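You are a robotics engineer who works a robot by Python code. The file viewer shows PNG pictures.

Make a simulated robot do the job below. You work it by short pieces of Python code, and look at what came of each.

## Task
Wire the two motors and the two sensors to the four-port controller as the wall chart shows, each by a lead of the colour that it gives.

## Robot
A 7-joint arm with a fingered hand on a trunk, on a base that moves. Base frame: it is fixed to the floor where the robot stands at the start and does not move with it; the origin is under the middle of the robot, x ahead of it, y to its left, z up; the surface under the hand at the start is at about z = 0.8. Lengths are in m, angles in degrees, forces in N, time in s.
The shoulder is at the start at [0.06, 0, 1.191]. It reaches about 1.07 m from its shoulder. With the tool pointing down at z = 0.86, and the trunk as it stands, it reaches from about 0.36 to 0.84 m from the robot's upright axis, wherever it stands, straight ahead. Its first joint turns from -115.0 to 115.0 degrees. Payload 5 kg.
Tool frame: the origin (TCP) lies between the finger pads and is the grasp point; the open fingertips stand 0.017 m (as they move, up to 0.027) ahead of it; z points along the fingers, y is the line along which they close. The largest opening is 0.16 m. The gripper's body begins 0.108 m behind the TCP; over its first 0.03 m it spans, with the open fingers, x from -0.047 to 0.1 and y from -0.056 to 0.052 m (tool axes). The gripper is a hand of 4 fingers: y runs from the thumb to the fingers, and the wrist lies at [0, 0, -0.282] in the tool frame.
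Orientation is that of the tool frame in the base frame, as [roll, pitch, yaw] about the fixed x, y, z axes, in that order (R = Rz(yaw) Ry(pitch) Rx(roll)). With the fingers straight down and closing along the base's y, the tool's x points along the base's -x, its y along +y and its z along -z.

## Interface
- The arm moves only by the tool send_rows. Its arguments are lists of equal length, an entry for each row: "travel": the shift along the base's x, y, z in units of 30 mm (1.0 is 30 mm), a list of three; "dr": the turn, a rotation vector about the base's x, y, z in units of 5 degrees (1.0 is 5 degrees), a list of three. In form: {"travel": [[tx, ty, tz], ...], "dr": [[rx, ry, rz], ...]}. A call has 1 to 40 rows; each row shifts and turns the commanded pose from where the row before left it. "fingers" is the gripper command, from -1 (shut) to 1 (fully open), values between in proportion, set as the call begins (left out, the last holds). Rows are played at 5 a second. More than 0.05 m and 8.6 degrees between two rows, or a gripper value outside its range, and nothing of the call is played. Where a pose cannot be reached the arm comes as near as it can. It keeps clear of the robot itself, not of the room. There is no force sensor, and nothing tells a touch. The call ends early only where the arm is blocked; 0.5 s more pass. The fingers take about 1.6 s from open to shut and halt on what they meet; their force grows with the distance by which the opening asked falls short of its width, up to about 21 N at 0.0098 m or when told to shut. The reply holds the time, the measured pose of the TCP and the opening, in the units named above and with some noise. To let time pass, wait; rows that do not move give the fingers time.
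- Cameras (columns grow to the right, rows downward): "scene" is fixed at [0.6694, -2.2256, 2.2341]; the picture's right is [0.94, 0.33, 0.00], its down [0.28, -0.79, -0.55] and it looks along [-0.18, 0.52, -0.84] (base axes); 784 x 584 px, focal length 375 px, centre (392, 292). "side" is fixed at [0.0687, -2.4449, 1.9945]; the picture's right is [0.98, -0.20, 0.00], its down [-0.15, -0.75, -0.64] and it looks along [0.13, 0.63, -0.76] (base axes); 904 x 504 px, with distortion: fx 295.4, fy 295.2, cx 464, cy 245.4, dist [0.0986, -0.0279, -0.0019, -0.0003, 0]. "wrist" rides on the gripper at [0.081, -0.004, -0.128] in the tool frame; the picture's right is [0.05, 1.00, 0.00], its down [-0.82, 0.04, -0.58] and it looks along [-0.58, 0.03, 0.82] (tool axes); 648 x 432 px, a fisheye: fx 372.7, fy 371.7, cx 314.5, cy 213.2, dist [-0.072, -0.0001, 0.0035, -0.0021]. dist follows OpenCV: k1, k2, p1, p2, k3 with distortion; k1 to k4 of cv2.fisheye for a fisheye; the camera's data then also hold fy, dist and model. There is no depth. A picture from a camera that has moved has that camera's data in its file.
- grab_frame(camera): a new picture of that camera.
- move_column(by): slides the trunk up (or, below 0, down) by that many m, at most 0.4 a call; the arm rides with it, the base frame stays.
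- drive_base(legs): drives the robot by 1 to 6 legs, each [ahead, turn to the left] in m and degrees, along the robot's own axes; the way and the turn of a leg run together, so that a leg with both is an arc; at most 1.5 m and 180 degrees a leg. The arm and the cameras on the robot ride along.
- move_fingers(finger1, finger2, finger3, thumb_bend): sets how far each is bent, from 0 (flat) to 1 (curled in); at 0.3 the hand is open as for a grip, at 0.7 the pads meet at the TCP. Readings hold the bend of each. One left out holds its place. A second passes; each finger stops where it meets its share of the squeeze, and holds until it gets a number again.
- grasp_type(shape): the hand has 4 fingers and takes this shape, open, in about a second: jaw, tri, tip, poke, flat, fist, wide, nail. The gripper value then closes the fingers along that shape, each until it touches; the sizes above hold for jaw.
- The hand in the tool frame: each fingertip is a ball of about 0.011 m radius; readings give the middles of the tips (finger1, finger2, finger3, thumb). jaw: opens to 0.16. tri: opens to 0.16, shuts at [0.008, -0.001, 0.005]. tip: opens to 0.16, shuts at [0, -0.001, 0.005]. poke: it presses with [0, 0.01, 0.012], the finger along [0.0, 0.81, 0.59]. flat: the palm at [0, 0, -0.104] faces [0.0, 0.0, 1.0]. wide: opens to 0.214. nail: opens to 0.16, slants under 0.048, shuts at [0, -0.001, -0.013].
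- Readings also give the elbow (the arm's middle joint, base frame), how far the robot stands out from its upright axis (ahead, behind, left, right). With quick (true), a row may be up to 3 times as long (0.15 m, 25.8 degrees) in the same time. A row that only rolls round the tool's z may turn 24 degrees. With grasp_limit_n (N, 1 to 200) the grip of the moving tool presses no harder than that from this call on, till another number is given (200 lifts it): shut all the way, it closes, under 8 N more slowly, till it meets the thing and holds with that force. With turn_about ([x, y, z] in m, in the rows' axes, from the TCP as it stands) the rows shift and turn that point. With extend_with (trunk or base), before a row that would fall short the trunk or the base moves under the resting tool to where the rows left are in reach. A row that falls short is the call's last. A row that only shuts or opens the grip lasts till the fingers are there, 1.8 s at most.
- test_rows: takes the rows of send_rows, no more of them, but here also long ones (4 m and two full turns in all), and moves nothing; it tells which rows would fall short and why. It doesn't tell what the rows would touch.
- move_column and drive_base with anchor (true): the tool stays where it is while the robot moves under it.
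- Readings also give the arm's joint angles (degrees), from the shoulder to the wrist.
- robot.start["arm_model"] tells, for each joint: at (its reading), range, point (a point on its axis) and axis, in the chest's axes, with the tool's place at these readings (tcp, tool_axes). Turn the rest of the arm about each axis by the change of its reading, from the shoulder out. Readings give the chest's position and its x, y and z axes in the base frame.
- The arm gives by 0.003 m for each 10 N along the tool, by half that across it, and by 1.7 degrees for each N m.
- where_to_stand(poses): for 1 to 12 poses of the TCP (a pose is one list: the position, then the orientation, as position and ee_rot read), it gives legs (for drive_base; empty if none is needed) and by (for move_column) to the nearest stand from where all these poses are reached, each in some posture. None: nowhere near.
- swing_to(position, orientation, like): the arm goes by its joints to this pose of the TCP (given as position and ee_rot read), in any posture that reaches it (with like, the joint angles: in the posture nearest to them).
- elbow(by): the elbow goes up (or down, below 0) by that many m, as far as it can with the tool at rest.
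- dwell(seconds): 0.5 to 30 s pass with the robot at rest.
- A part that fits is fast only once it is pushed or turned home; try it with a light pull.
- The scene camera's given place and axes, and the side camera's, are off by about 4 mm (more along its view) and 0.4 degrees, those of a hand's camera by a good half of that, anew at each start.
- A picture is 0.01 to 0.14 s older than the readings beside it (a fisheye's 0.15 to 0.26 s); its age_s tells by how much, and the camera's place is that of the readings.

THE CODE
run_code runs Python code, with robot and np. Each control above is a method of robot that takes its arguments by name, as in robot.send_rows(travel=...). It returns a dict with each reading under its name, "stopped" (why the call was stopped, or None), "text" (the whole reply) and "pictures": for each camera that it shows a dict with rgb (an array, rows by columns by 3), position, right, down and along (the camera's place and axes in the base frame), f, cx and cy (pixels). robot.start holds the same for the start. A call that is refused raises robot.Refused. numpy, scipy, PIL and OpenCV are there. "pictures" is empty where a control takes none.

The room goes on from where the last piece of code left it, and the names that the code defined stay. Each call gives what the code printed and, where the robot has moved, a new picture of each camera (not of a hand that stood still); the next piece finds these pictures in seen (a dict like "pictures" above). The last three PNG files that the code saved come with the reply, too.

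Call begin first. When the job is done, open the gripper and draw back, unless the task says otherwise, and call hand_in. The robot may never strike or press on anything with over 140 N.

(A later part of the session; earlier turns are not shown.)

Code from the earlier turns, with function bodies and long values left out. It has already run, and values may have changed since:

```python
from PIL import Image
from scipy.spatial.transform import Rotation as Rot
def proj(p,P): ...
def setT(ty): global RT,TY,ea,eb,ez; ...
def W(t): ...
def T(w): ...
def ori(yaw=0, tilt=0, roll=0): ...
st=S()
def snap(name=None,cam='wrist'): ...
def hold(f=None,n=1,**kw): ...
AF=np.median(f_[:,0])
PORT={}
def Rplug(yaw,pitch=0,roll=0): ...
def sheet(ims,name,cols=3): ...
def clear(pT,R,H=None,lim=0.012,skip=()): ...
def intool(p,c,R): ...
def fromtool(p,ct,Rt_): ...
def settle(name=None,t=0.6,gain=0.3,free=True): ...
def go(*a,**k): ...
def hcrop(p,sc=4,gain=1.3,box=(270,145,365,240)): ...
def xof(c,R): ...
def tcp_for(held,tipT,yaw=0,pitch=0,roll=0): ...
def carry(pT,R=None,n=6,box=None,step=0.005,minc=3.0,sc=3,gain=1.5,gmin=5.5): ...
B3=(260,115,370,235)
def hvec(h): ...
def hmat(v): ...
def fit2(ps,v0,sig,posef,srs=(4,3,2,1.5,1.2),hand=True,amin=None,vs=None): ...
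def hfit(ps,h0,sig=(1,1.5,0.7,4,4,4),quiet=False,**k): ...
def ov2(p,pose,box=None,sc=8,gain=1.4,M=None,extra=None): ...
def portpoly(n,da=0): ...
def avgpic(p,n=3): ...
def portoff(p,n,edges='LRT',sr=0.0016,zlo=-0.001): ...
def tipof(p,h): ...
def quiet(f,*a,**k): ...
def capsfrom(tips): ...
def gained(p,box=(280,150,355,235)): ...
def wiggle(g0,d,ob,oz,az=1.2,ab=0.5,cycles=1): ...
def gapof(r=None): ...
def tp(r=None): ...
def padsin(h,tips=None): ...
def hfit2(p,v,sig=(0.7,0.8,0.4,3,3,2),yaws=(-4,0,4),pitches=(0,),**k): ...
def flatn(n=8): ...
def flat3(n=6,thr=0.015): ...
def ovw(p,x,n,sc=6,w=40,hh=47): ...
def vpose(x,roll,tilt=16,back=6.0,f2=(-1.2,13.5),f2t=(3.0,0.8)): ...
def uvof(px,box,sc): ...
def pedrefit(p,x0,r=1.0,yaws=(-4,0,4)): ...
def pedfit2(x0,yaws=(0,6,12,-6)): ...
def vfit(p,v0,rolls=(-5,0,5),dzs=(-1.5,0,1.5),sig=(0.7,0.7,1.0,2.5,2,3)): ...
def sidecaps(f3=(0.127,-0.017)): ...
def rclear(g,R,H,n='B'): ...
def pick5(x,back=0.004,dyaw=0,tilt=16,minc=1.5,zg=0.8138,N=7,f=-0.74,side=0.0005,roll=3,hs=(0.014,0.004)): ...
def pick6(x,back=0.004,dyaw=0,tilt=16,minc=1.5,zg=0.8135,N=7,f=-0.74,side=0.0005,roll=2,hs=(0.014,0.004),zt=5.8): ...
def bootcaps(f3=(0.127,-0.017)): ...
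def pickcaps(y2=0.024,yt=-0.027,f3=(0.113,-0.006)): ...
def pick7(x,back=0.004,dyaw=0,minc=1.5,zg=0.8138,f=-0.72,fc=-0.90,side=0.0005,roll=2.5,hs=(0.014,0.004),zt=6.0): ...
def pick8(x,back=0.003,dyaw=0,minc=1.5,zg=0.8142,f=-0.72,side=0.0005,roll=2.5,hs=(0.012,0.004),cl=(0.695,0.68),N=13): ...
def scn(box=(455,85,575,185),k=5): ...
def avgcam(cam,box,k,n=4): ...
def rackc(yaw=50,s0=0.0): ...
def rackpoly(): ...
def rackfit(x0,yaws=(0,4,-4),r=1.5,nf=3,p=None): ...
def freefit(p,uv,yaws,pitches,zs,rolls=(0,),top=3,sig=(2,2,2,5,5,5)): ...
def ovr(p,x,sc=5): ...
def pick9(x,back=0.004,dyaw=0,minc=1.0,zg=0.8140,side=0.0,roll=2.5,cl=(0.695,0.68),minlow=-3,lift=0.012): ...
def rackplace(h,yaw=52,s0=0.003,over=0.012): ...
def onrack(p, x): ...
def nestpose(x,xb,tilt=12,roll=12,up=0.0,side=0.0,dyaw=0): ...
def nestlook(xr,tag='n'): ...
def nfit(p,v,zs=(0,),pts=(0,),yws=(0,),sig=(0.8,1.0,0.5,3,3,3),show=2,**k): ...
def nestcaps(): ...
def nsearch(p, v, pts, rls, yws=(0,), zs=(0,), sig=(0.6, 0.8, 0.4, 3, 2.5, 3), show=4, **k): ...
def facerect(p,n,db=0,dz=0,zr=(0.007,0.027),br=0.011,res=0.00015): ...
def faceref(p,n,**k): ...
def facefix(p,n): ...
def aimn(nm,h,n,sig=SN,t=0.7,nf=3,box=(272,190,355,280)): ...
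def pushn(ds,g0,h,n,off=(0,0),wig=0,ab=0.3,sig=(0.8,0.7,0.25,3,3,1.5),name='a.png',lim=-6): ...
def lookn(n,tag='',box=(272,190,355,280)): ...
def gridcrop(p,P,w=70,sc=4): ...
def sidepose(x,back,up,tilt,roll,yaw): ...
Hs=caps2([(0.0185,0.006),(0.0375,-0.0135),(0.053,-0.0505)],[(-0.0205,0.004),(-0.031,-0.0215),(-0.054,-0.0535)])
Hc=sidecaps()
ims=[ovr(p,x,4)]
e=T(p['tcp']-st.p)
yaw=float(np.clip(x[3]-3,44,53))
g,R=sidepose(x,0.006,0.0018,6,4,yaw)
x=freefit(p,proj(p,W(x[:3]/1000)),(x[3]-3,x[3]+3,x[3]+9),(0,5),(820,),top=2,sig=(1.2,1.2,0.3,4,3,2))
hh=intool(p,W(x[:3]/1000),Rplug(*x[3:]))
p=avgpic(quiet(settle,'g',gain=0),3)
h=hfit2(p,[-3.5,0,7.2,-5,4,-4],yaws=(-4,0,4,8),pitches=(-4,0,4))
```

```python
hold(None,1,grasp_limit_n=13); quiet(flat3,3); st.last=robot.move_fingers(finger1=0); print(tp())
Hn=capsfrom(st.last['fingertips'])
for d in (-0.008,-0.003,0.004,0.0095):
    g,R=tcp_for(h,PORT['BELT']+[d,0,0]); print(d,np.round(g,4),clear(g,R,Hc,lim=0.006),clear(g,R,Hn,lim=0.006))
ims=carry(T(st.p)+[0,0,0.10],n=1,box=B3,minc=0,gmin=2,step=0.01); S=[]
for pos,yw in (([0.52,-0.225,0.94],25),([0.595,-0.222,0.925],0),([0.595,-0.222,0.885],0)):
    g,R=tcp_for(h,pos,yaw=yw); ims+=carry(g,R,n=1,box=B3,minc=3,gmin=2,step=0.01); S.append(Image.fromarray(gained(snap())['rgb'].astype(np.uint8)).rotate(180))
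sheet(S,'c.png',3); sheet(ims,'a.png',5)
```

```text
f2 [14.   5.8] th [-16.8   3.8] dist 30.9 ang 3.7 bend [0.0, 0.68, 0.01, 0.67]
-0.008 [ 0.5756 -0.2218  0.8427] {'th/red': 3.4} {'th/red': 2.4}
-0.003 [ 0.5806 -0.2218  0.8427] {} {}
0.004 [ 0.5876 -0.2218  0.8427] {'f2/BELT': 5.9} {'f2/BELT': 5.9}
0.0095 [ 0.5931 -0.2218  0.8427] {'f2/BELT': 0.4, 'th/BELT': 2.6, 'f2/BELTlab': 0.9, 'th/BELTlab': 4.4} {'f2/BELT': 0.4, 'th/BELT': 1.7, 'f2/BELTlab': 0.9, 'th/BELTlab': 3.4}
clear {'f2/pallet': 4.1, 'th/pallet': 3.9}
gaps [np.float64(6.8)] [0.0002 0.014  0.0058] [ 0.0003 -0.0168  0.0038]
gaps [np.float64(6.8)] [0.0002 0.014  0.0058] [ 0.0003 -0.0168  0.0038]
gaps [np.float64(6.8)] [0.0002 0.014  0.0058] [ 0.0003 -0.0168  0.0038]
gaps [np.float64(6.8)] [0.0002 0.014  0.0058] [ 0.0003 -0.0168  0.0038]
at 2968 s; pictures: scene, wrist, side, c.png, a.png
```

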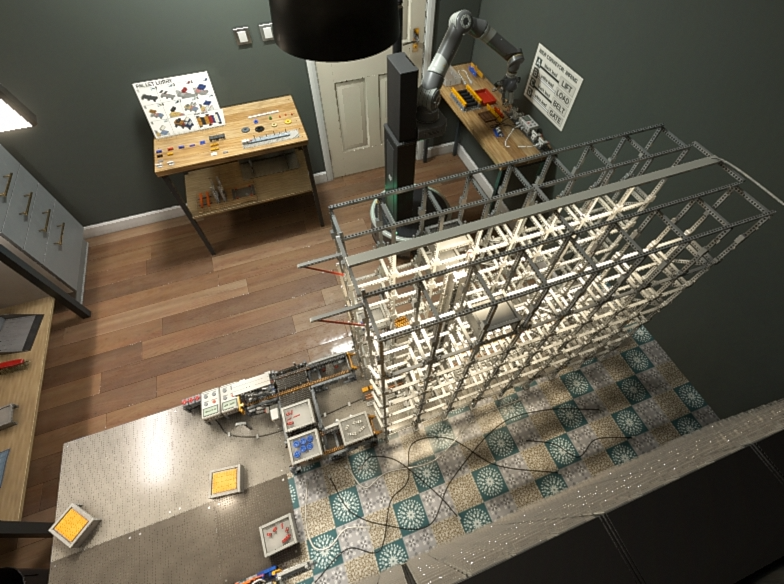

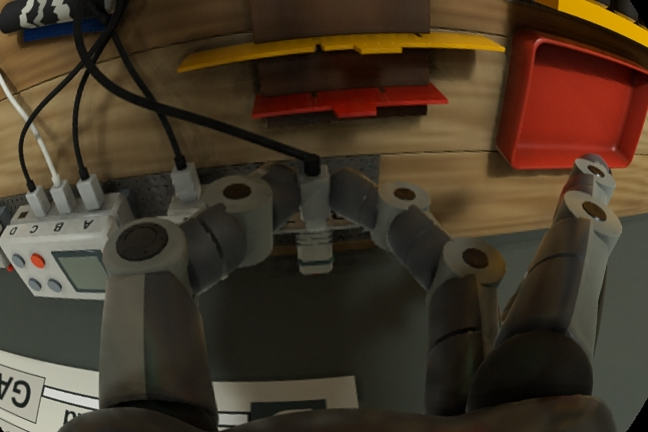

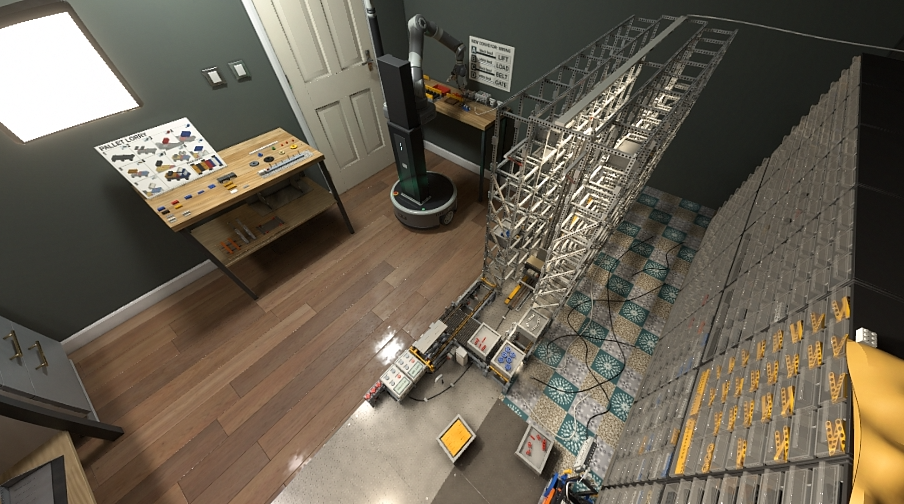

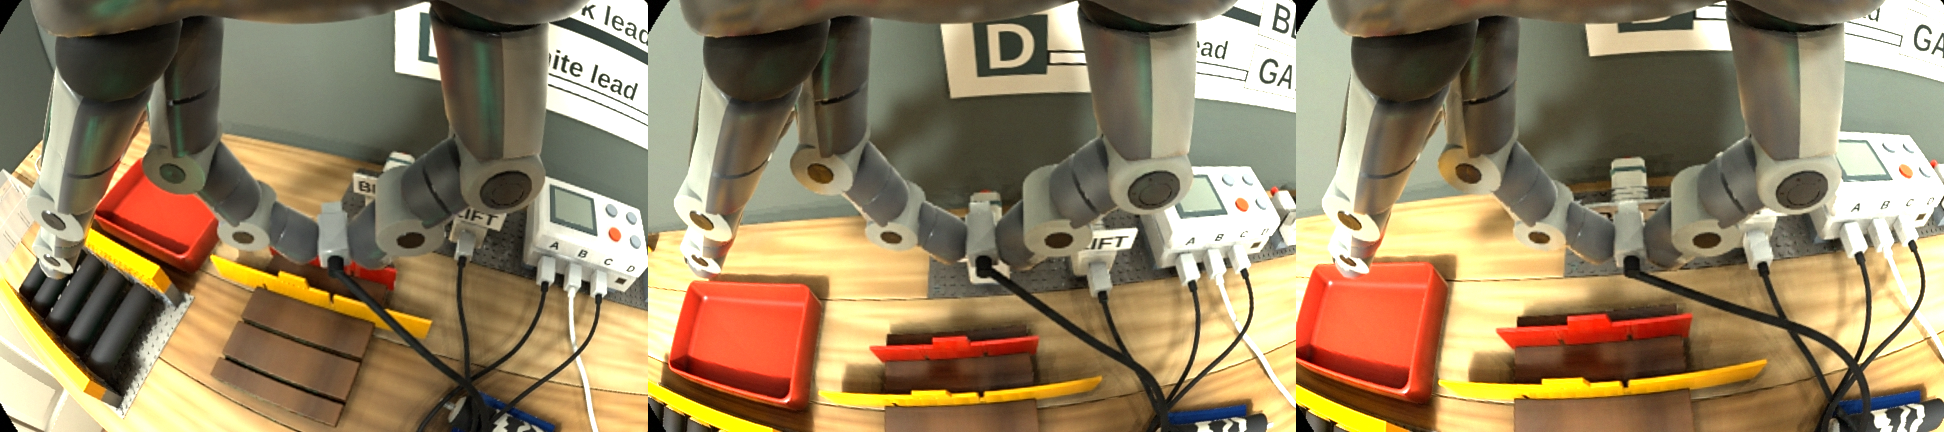

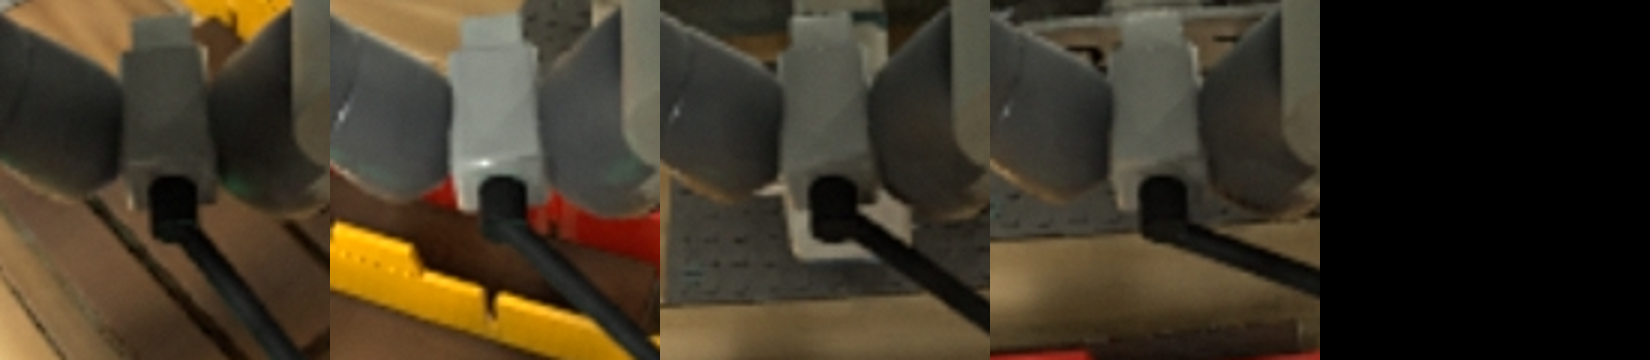

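```python
g,R=tcp_for(h,PORT['BELT']+[-0.008,0,0.012]); ims=carry(g,R,n=2,box=B3,minc=2,gmin=2,step=0.006)
g,R=tcp_for(h,PORT['BELT']+[-0.008,0,0.0]); ims+=carry(g,R,n=1,box=B3,minc=1.5,gmin=2,step=0.003)
p=avgpic(quiet(settle,'b0',gain=0),3); print(portoff(gained(p),'BELT','LRTB',sr=0.002,zlo=-0.003)); 
h1=hfit2(p,hvec(h),yaws=(-2,0,2),pitches=(-3,0,3),amin=AF-0.001); BB=(272,165,355,265)
sheet([ov2(gained(p),fromtool(p,*h1),box=BB,sc=7,gain=1.0,extra=[portpoly('BELT')]),hcrop(gained(p),4,1.0,(240,150,390,325))],'a.png',2)
```

```text
clear {'th/red': 7.0}
gaps [np.float64(6.8), np.float64(6.8)] [0.0002 0.014  0.0058] [ 0.0003 -0.0168  0.0038]
clear {'th/red': 2.4}
gaps [np.float64(6.8)] [0.0002 0.014  0.0058] [ 0.0003 -0.0168  0.0038]
{'L': (-0.19, 180), 'R': (-0.22, 157), 'T': (1.79, 169), 'B': (1.78, 137)}
h [-3.  -0.2  6.9 -4.7  5.3 -3.9] n 40 med 0.19 pads [-1.9 14.3  1.8] [ -5.  -16.4   1.7]
at 2973 s; pictures: scene, wrist, side, a.png
```

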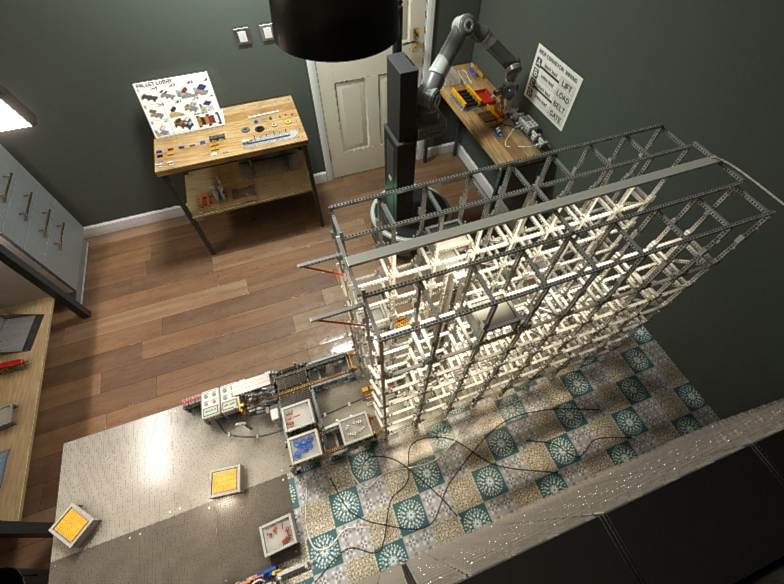

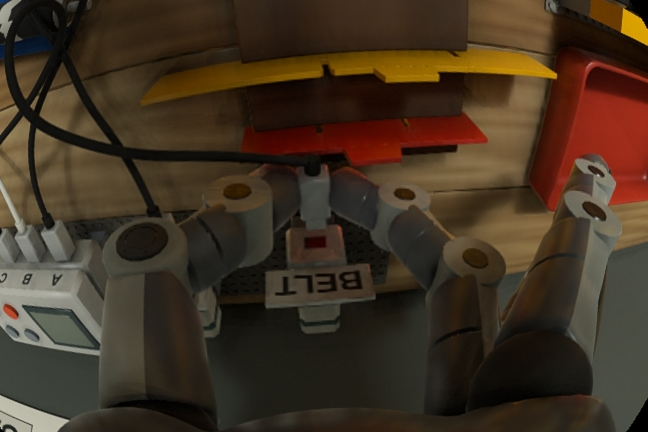

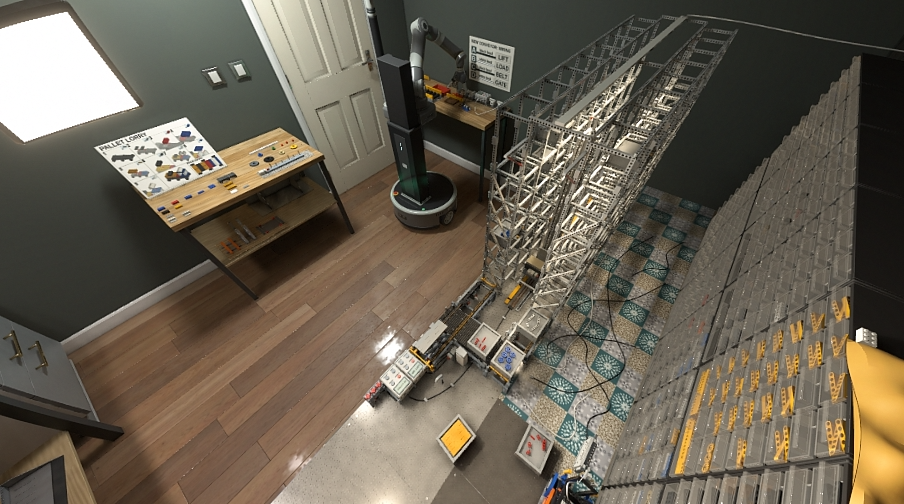

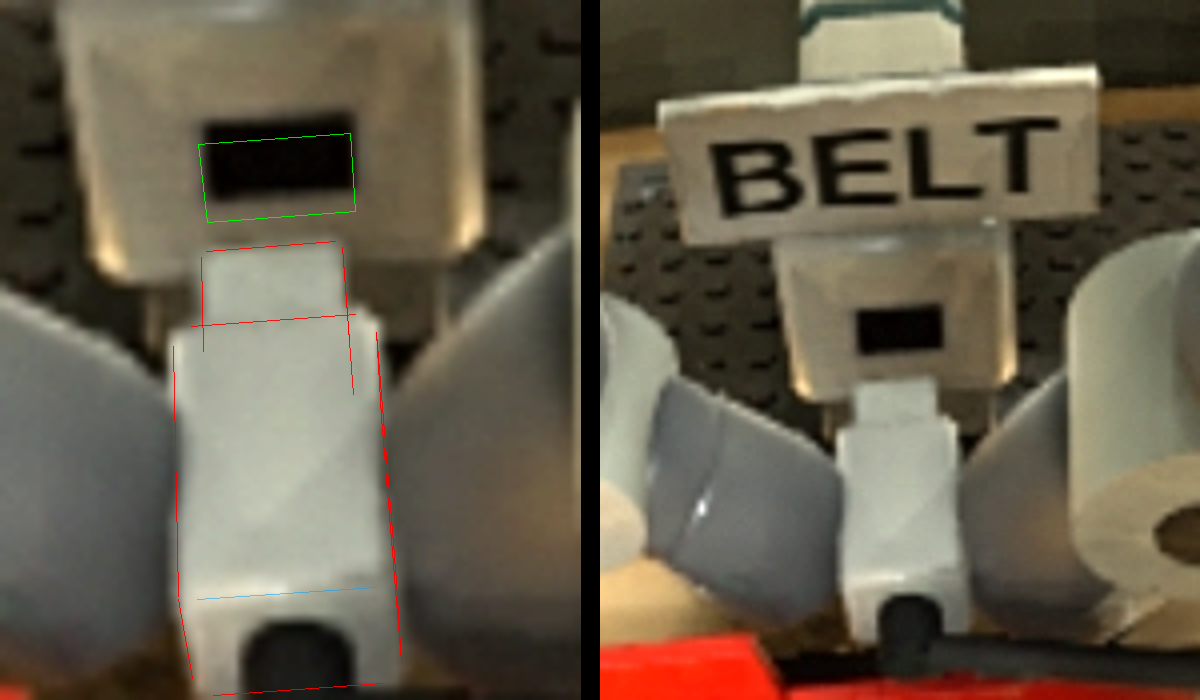

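```python
h=h1; faceref(p,'BELT',zr=(0.016,0.038),br=0.014)
_aimn=aimn
tip=(tipof(p,h)-PORT['BELT'])*1000; print(np.round(tip,2))
go(T(st.p)+(np.array([-4.5,0,0])-tip)/1000,step=0.0015); p,h1,tip=aimn('b1',h,'BELT',sig=(0.3,0.6,0.2,1.5,1.5,0.6),box=BB); ims=[aimn.im]; print(portoff(gained(p),'BELT','LRT',zlo=0.001))
go(T(st.p)+(np.array([-1.8,0,0])-tip)/1000,step=0.001); p,h1,tip=aimn('b2',h,'BELT',sig=(0.3,0.6,0.2,1.5,1.5,0.6),box=BB); ims+=[aimn.im,aimn.raw]; print(portoff(gained(p),'BELT','LRT',zlo=0.001)); sheet(ims,'a.png',3)
```

```text
cam shift [-0.49 -0.4  -0.49] true-cmd [-2.5   0.85 -0.45] ['BELT']
[-10.68   0.8   -0.24]
b1 give [-2.6  1.8 -1.3] h [-3.  -0.2  6.8 -4.3  5.3 -3.9] tip [-4.57  0.95 -0.72] ypr [-0.   0.4 -0.3] q 0.94 d 30.9
{'L': (0.11, 214), 'R': (0.26, 147), 'T': (0.17, 116)}
b2 give [-2.9  1.6 -1.4] h [-3.  -0.2  6.9 -4.4  5.1 -3.9] tip [-2.1  -0.29 -0.16] ypr [-0.2  0.3 -0.3] q 0.99 d 30.9
{'L': (-0.03, 150), 'R': (-0.0, 134), 'T': (0.08, 99)}
at 2976 s; pictures: scene, wrist, side, a.png
```

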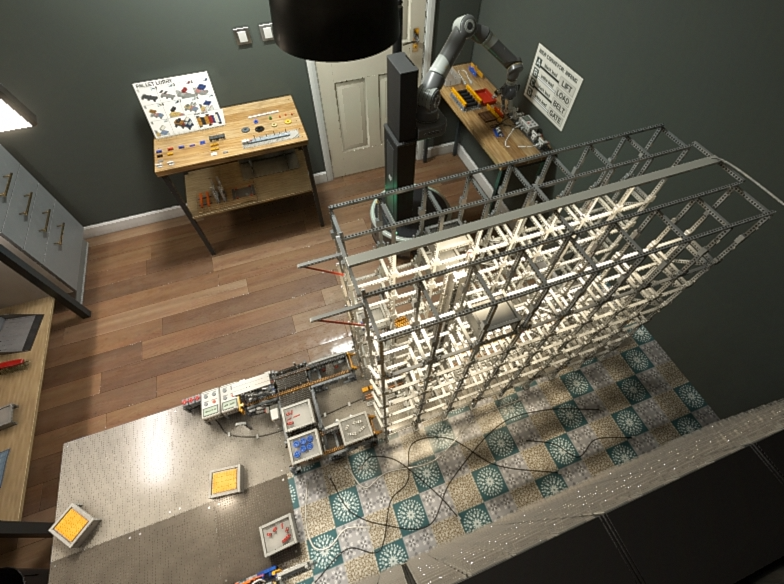

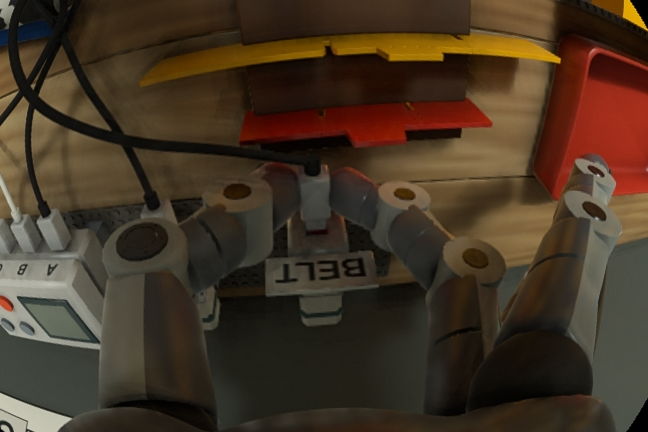

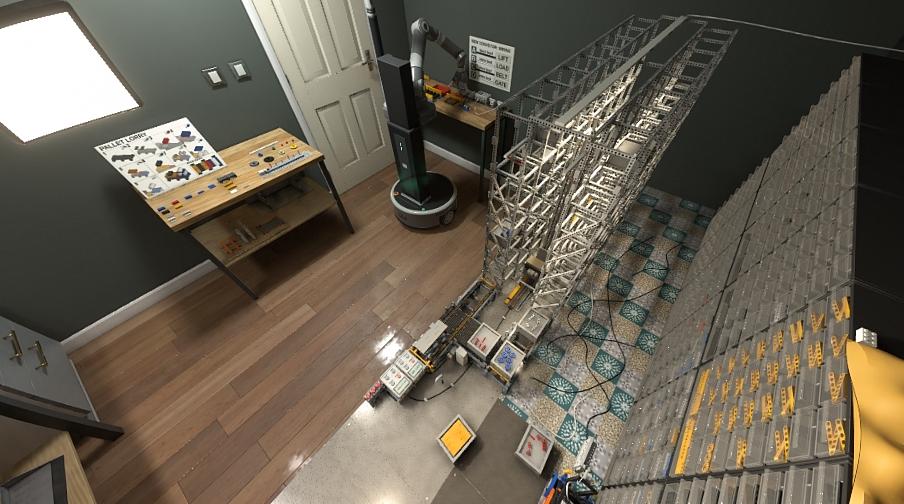

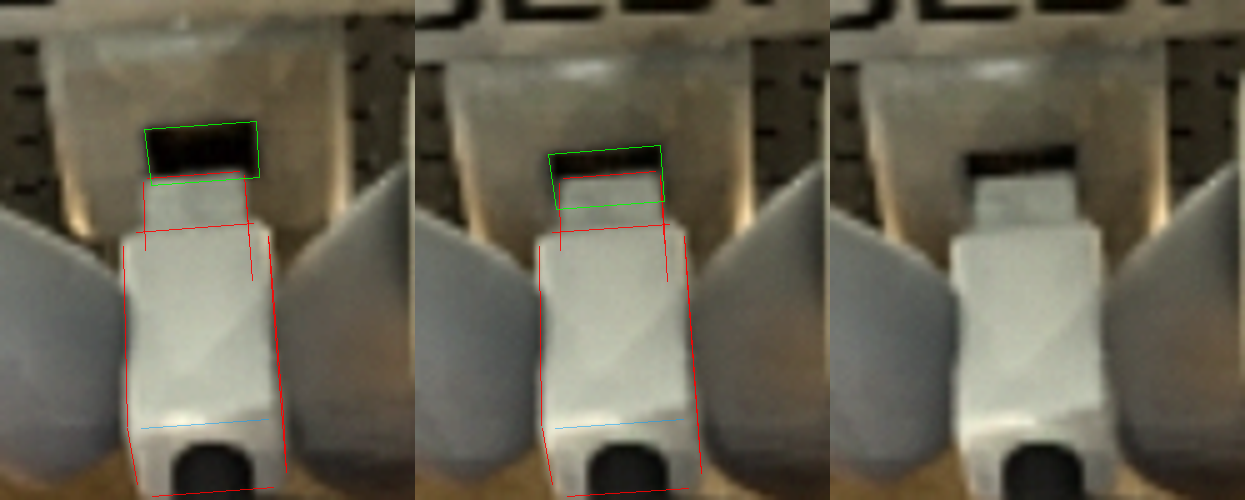

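```python
def pushn(ds,g0,h,n,off=(0,0),wig=0,ab=0.3,sig=(0.8,0.7,0.25,3,3,1.5),name='a.png',lim=-6,box=(272,190,355,280)):
    ims=[]
    for d in ds:
        if wig: wiggle(g0,d,off[0],off[1],az=wig,ab=ab)
        else: go(g0+np.array([d,off[0],off[1]])/1000,step=0.001)
        p,h,tip=aimn('d%g'%d,h,n,sig=sig,t=0.6,nf=2,box=box); ims.append(aimn.im)
        if p['give'][0]<lim: break
    pushn.p=p; pushn.tip=tip; sheet(ims+[aimn.raw],name,4); return h
h=h1; g0=T(st.p)-np.array([tip[0],-0.25,-0.1])/1000; SB=(1.0,0.5,0.2,1.5,1.5,0.6)
h1=pushn([0.6,2.0,3.4],g0,h,'BELT',wig=0.5,ab=0.25,sig=SB,lim=-5.5,box=BB)
```

```text
d0.6 give [-1.9  0.4 -1.6] h [-2.9 -0.1  6.9 -5.5  3.3 -3.8] tip [ 1.43 -1.7  -0.68] ypr [-2.  -1.  -0.1] q 0.91 d 28.4
d2 give [-2.3  1.5 -1.3] h [-2.6  1.   6.9 -8.   1.7 -3.8] tip [ 2.23  0.12 -1.15] ypr [-3.4 -3.5 -0. ] q 0.93 d 28.4
d3.4 give [-1.9  1.2 -1.8] h [-1.6  1.   6.9 -8.3  2.1 -3.6] tip [ 3.01  0.04 -1.81] ypr [-3.  -3.8  0.1] q 0.97 d 28.4
at 2987 s; pictures: scene, wrist, side, a.png
```

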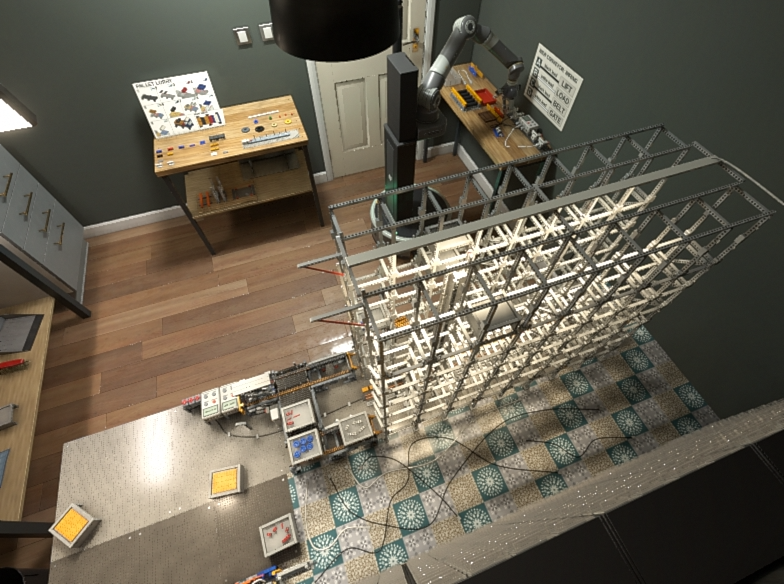

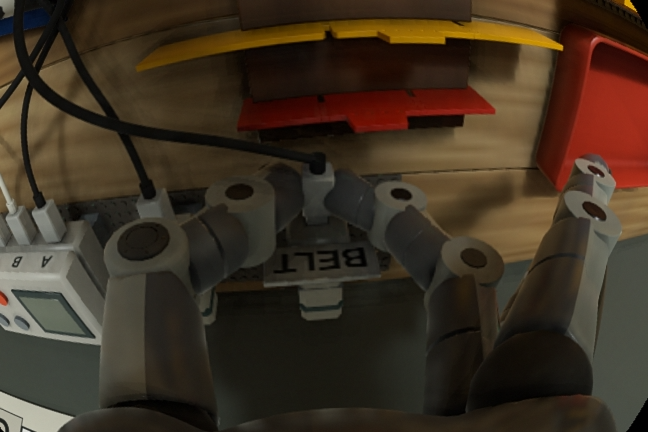

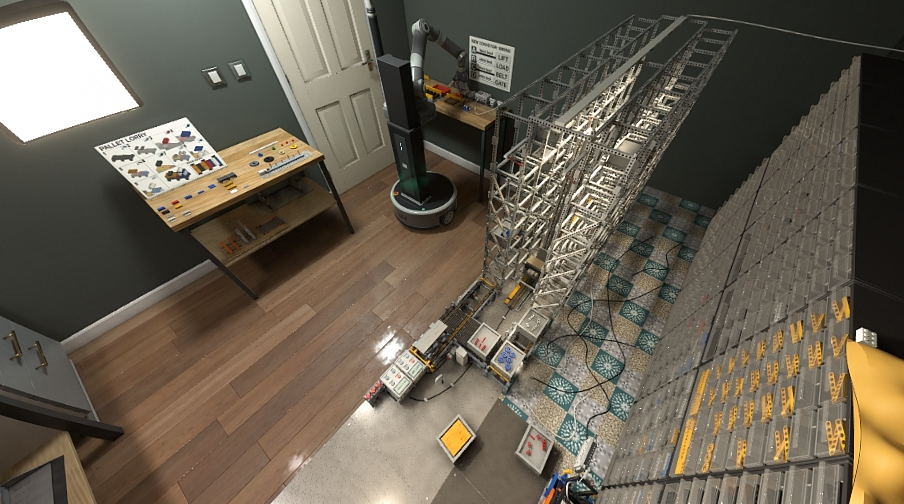

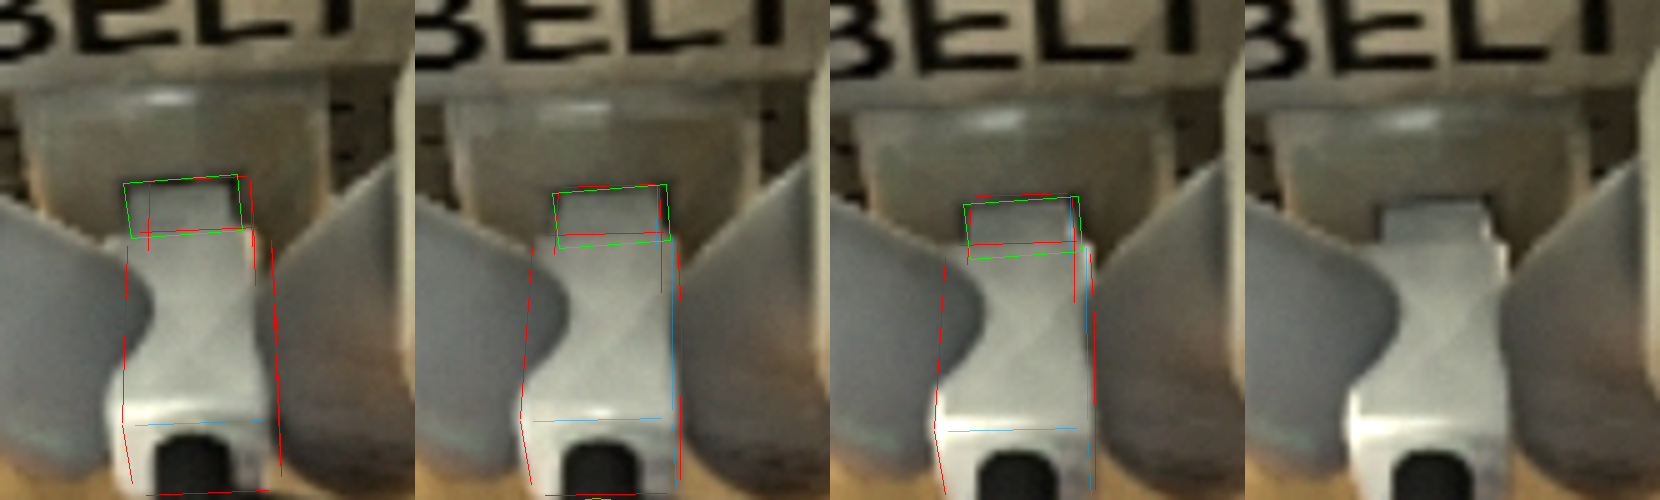

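```python
go(g0+np.array([2.8,0,0.3])/1000,step=0.001); print(tp())
hold(-1.0,1,grasp_limit_n=14); st.last=robot.move_fingers(finger1=0,finger3=0); print(tp())
p=avgpic(quiet(settle,'b3',gain=0),3); facefix(p,'BELT'); print(np.round(T(p['tcp']-st.p)*1000,1))
res=[]
for y in (0,1,2):
  for z in (5.5,7):
    for yw in (-1,3):
        hh=hfit([gained(p)],hmat([-1.6+(7-z)*0.6,y,z,-6,yw,-3.8]),sig=(1,0.7,0.4,3,2,1),amin=AF-0.001,quiet=True,srs=(3,2,1.5,1.2)); res.append((fit2.n/(fit2.med+0.2),hh))
res.sort(key=lambda r:-r[0])
for s,hh in res[:4]: print('%.0f'%s,np.round(hvec(hh),1),np.round((tipof(p,hh)-PORT['BELT'])*1000,1),np.round(xof(*fromtool(p,*hh))[3:],1),*padsin(hh))
h1=res[0][1]; sheet([ov2(gained(p),fromtool(p,*h1),box=(272,150,355,250),sc=7,gain=1.0,extra=[portpoly('BELT')]),hcrop(gained(p),7,1.0,(272,150,355,250))],'a.png',2)
```

```text
f2 [12.7  4.9] th [-15.6   3.1] dist 28.4 ang 3.6 bend [0.0, 0.7, 0.0, 0.67]
f2 [12.7  4.9] th [-14.8   2.9] dist 27.6 ang 4.2 bend [0.01, 0.7, 0.12, 0.68]
[-1.3  1.4 -1.6]
63 [ 0.   1.3  7.1 -7.9  1.2 -3.7] [ 1.5  0.4 -1.6] [-3.9 -3.4 -0.1] [ 0.2 11.2  3. ] [ -1.3 -16.3   3.1]
62 [ 0.1  1.3  7.1 -8.1  1.2 -3.8] [ 1.5  0.4 -1.7] [-3.9 -3.6 -0.2] [ 0.2 11.2  3. ] [ -1.3 -16.3   3. ]
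61 [ 0.   1.3  7.1 -7.9  1.  -4. ] [ 1.5  0.3 -1.6] [-4.1 -3.5 -0.3] [ 0.2 11.2  3. ] [ -1.2 -16.3   3. ]
54 [ 0.8  1.2  5.6 -7.7  1.  -4. ] [ 0.6  0.2 -0.1] [-4.2 -3.3 -0.3] [ 1.1 11.4  1.7] [ -0.2 -16.1   1.6]
at 2995 s; pictures: scene, wrist, side, a.png
```

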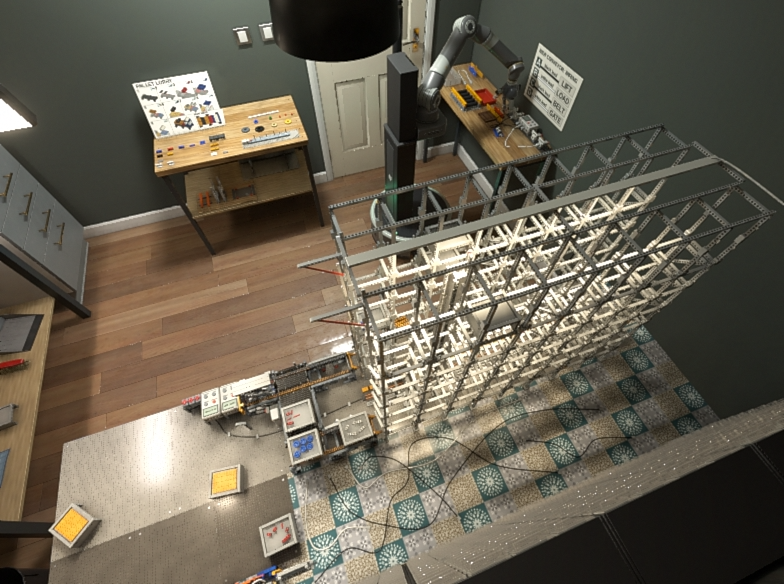

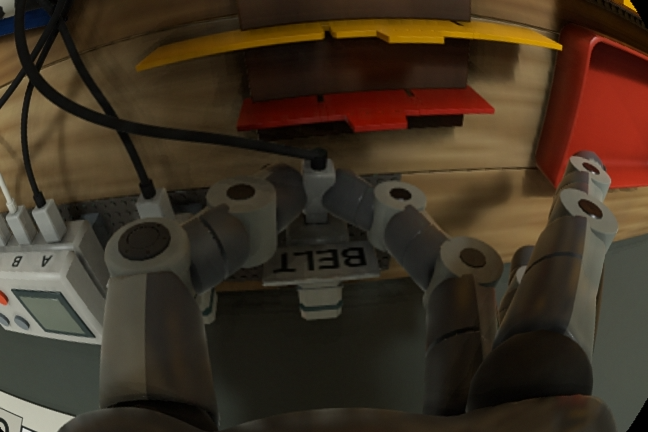

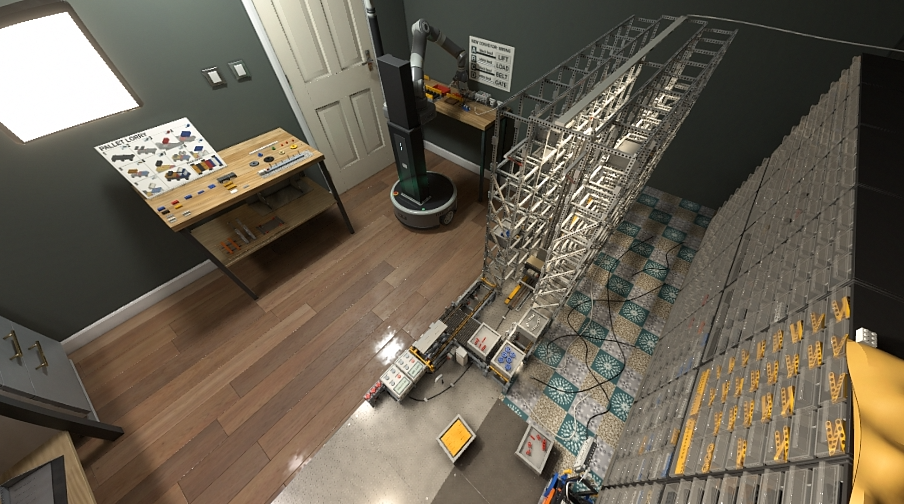

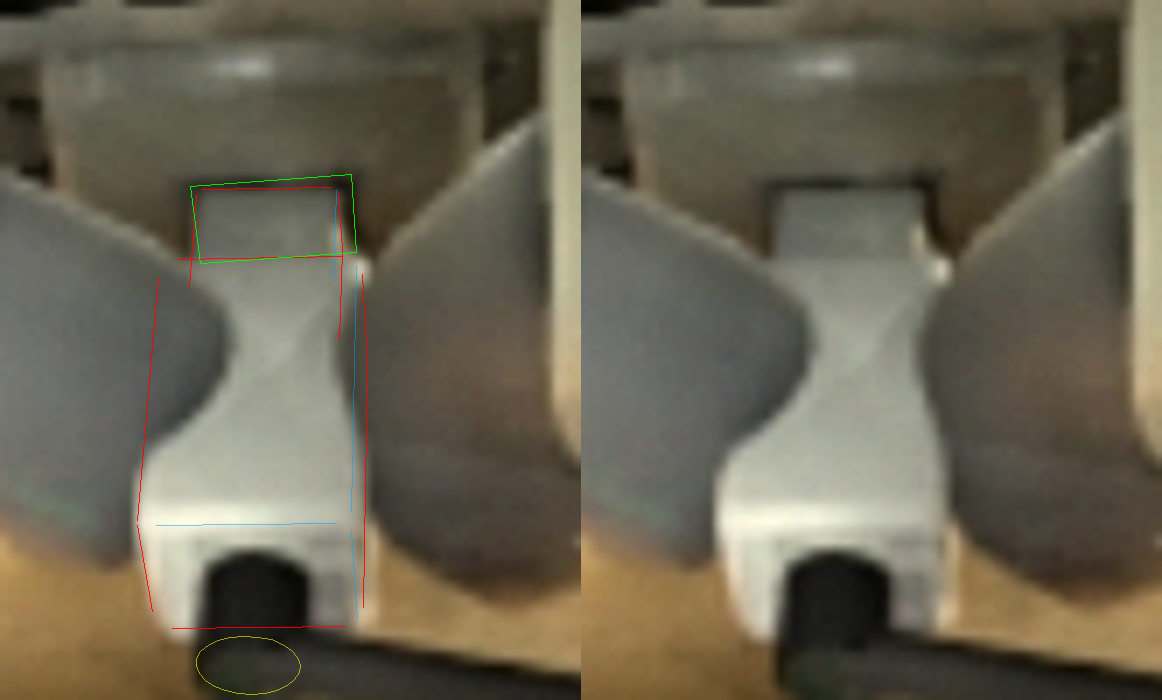

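```python
hold(-0.87,2,grasp_limit_n=200); print(tp(),gapof())
def sidefit(n,v,ys=(-1,0,1),yws=(0,),pts=(0,),xs=(0,),tag='sf',box=(272,150,355,250),show=2,nf=3):
    p=avgpic(quiet(settle,tag,gain=0),nf); facefix(p,n); p['give']=T(p['tcp']-st.p)*1000; q=gained(p); res=[]
    for dx in xs:
      for y in ys:
        for yw in yws:
          for pt in pts:
            hh=hfit([q],hmat([v[0]+dx,v[1]+y,v[2],v[3]+pt,v[4]+yw,v[5]]),sig=(1,0.7,0.25,2.5,2,1),amin=AF-0.001,quiet=True,srs=(3,2,1.5,1.2)); res.append((fit2.n/(fit2.med+0.2),hh))
    res.sort(key=lambda r:-r[0])
    for s,hh in res[:show]: print(' %.0f'%s,'h',np.round(hvec(hh),1),'tip',np.round((tipof(p,hh)-PORT[n])*1000,1),'ypr',np.round(xof(*fromtool(p,*hh))[3:],1),*padsin(hh),'give',np.round(p['give'],1))
    hh=res[0][1]; sidefit.im=ov2(q,fromtool(p,*hh),box=box,sc=5,gain=1.0,extra=[portpoly(n)]); sidefit.raw=hcrop(q,5,1.0,box); sidefit.p=p; return hh
h1=sidefit('BELT',[0.3,0,6.5,-7,3,-3.8],ys=(-1.2,0,1.2),yws=(-2,2)); sheet([sidefit.im,sidefit.raw],'a.png',2)
```

```text
f2 [14.1  6.7] th [-16.6   3.4] dist 30.9 ang 6.1 bend [0.03, 0.69, 0.09, 0.67] 6.7
 87 h [ 1.8  1.   6.5 -8.3 -0.4 -4. ] tip [-1.3 -0.5 -1.3] ypr [-5.5 -3.9 -0.4] [ 1.  13.   2.8] [  2.2 -16.5   3.5] give [-2.2  1.2 -1.6]
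 87 h [ 1.8  1.   6.5 -8.3 -0.4 -3.9] tip [-1.3 -0.5 -1.3] ypr [-5.5 -3.9 -0.4] [ 1.  13.   2.8] [  2.2 -16.5   3.5] give [-2.2  1.2 -1.6]
at 3001 s; pictures: scene, wrist, side, a.png
```

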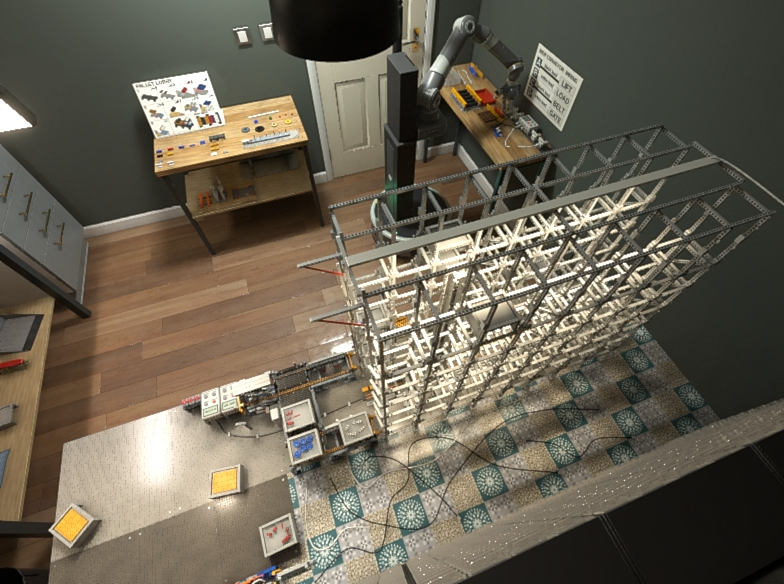

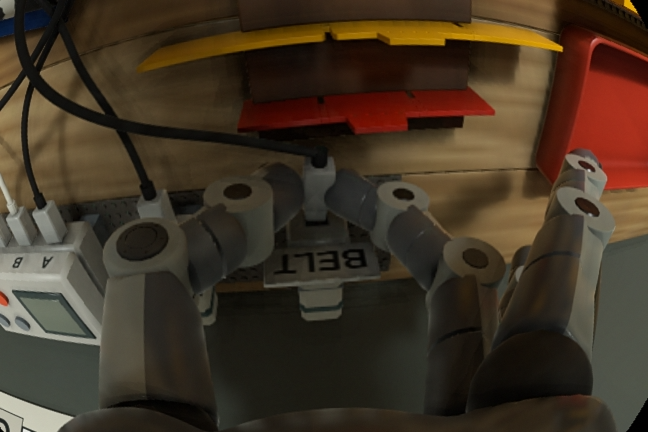

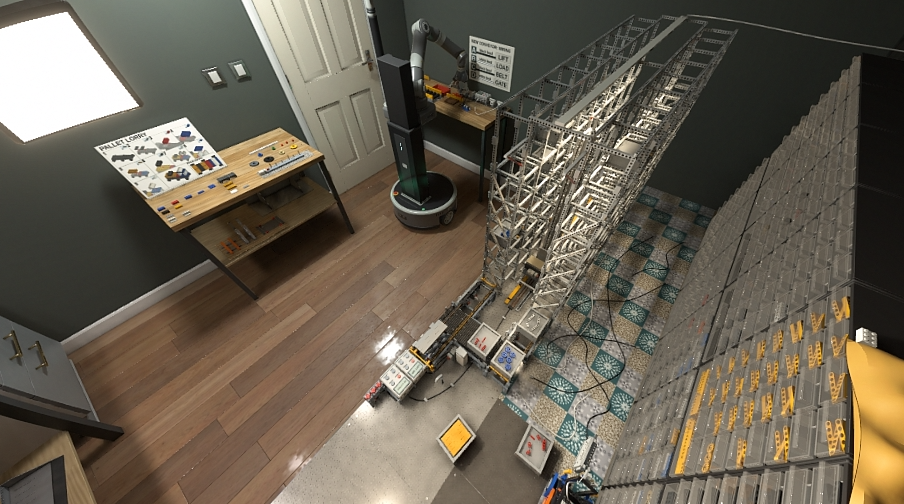

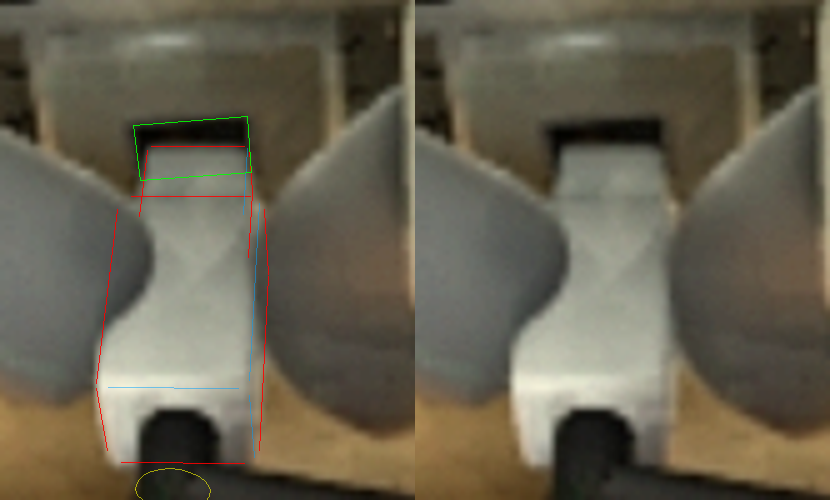

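```python
ims=[]
h1=sidefit('BELT',hvec(h1),ys=(0,),xs=(0,1),show=1,nf=2); ims.append(sidefit.im); print(st.last['clock'],tp())
h1=sidefit('BELT',hvec(h1),ys=(0,),xs=(0,1),show=1,nf=2); ims.append(sidefit.im); print(st.last['clock'],tp()); sheet(ims+[sidefit.raw],'a.png',3)
```

```text
96 h [ 1.7  1.   6.4 -7.4 -0.7 -3.9] tip [-1.2 -0.6 -0.9] ypr [-5.8 -3.  -0.3] [ 1.9 12.8  1.5] [  2.3 -16.5   3.4] give [-2.2  1.2 -1.6]
3001.3 f2 [13.9  6.1] th [-15.2   2.2] dist 29.4 ang 7.6 bend [0.04, 0.69, 0.09, 0.67]
 103 h [ 1.6  1.1  6.4 -7.5 -0.6 -3.5] tip [-1.2 -0.6 -0.9] ypr [-5.7 -3.1  0.1] [ 1.9 12.1  2.8] [  2.2 -16.5   3.5] give [-2.2  1.2 -1.7]
3001.9 f2 [13.3  4.6] th [-15.2   2.2] dist 28.6 ang 4.8 bend [0.04, 0.69, 0.09, 0.67]
at 3002 s; pictures: scene, wrist, side, a.png
```

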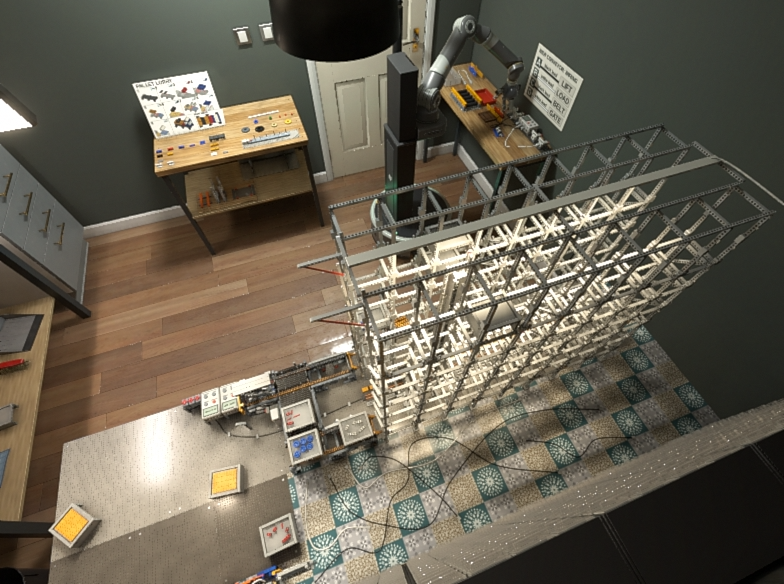

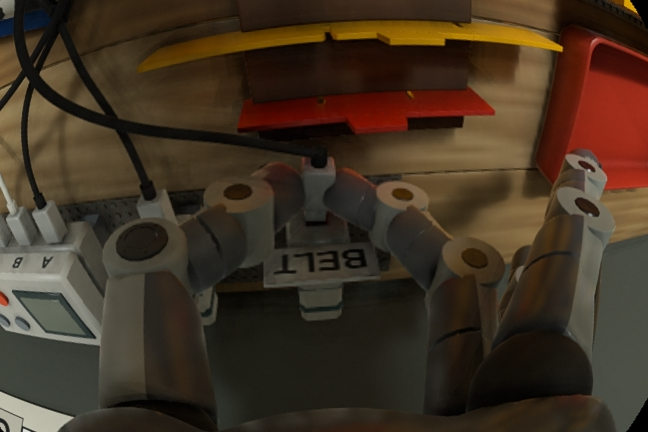

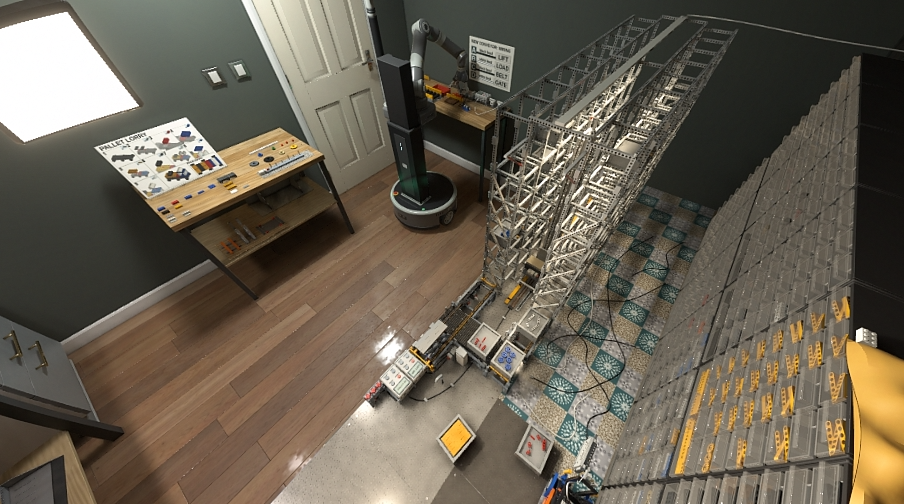

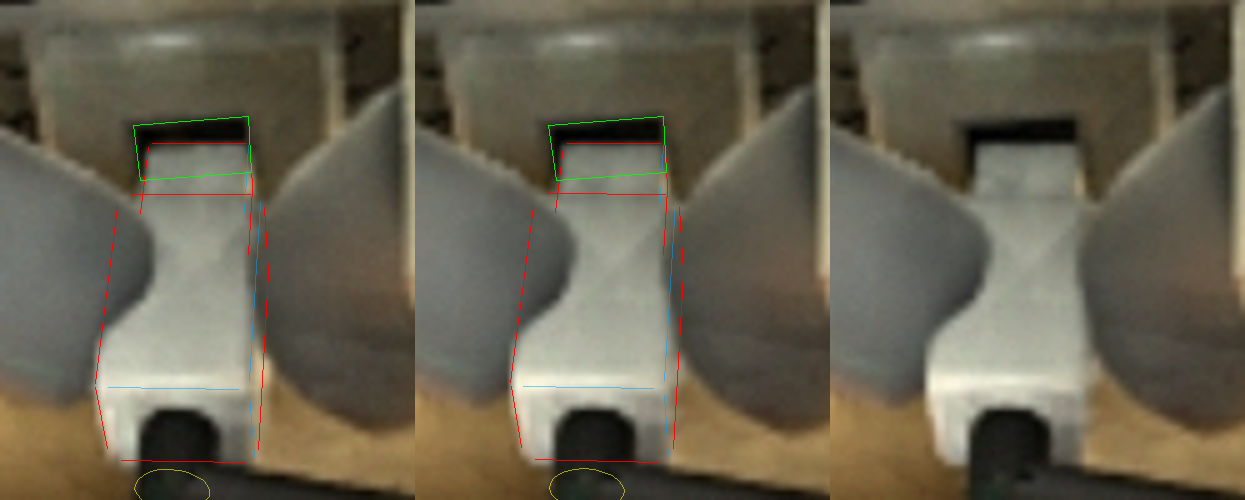

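```python
h=h1; st.last=robot.move_fingers(finger1=0,finger3=0)
go(T(st.p)+[-0.006,0,0.002],step=0.002); ims=carry(T(st.p)+[-0.002,0,0.08],n=1,box=B3,minc=0,gmin=1,step=0.008)
for pos,yw in (([0.47,-0.235,0.94],35),([0.385,-0.27,0.92],75),([0.375,-0.30,0.88],80),([0.39,-0.285,0.845],80)):
    ims+=carry(pos,ori(yw,4,2.5),n=1,box=B3,minc=3,gmin=1,step=0.01); assert carry.ok
sheet(ims,'a.png',5); avgcam('scene',(465,100,545,170),7,3).save('c.png')
```

```text
gaps [np.float64(4.5)] [-0.0007  0.0133  0.0046] [-0.001  -0.0152  0.0022]
gaps [np.float64(4.5)] [-0.0007  0.0133  0.0046] [-0.001  -0.0152  0.0022]
gaps [np.float64(4.5)] [-0.0007  0.0133  0.0046] [-0.001  -0.0152  0.0022]
gaps [np.float64(4.5)] [-0.0007  0.0133  0.0046] [-0.001  -0.0152  0.0022]
gaps [np.float64(4.5)] [-0.0007  0.0133  0.0046] [-0.001  -0.0152  0.0022]
at 3019 s; pictures: scene, wrist, side, a.png, c.png
```

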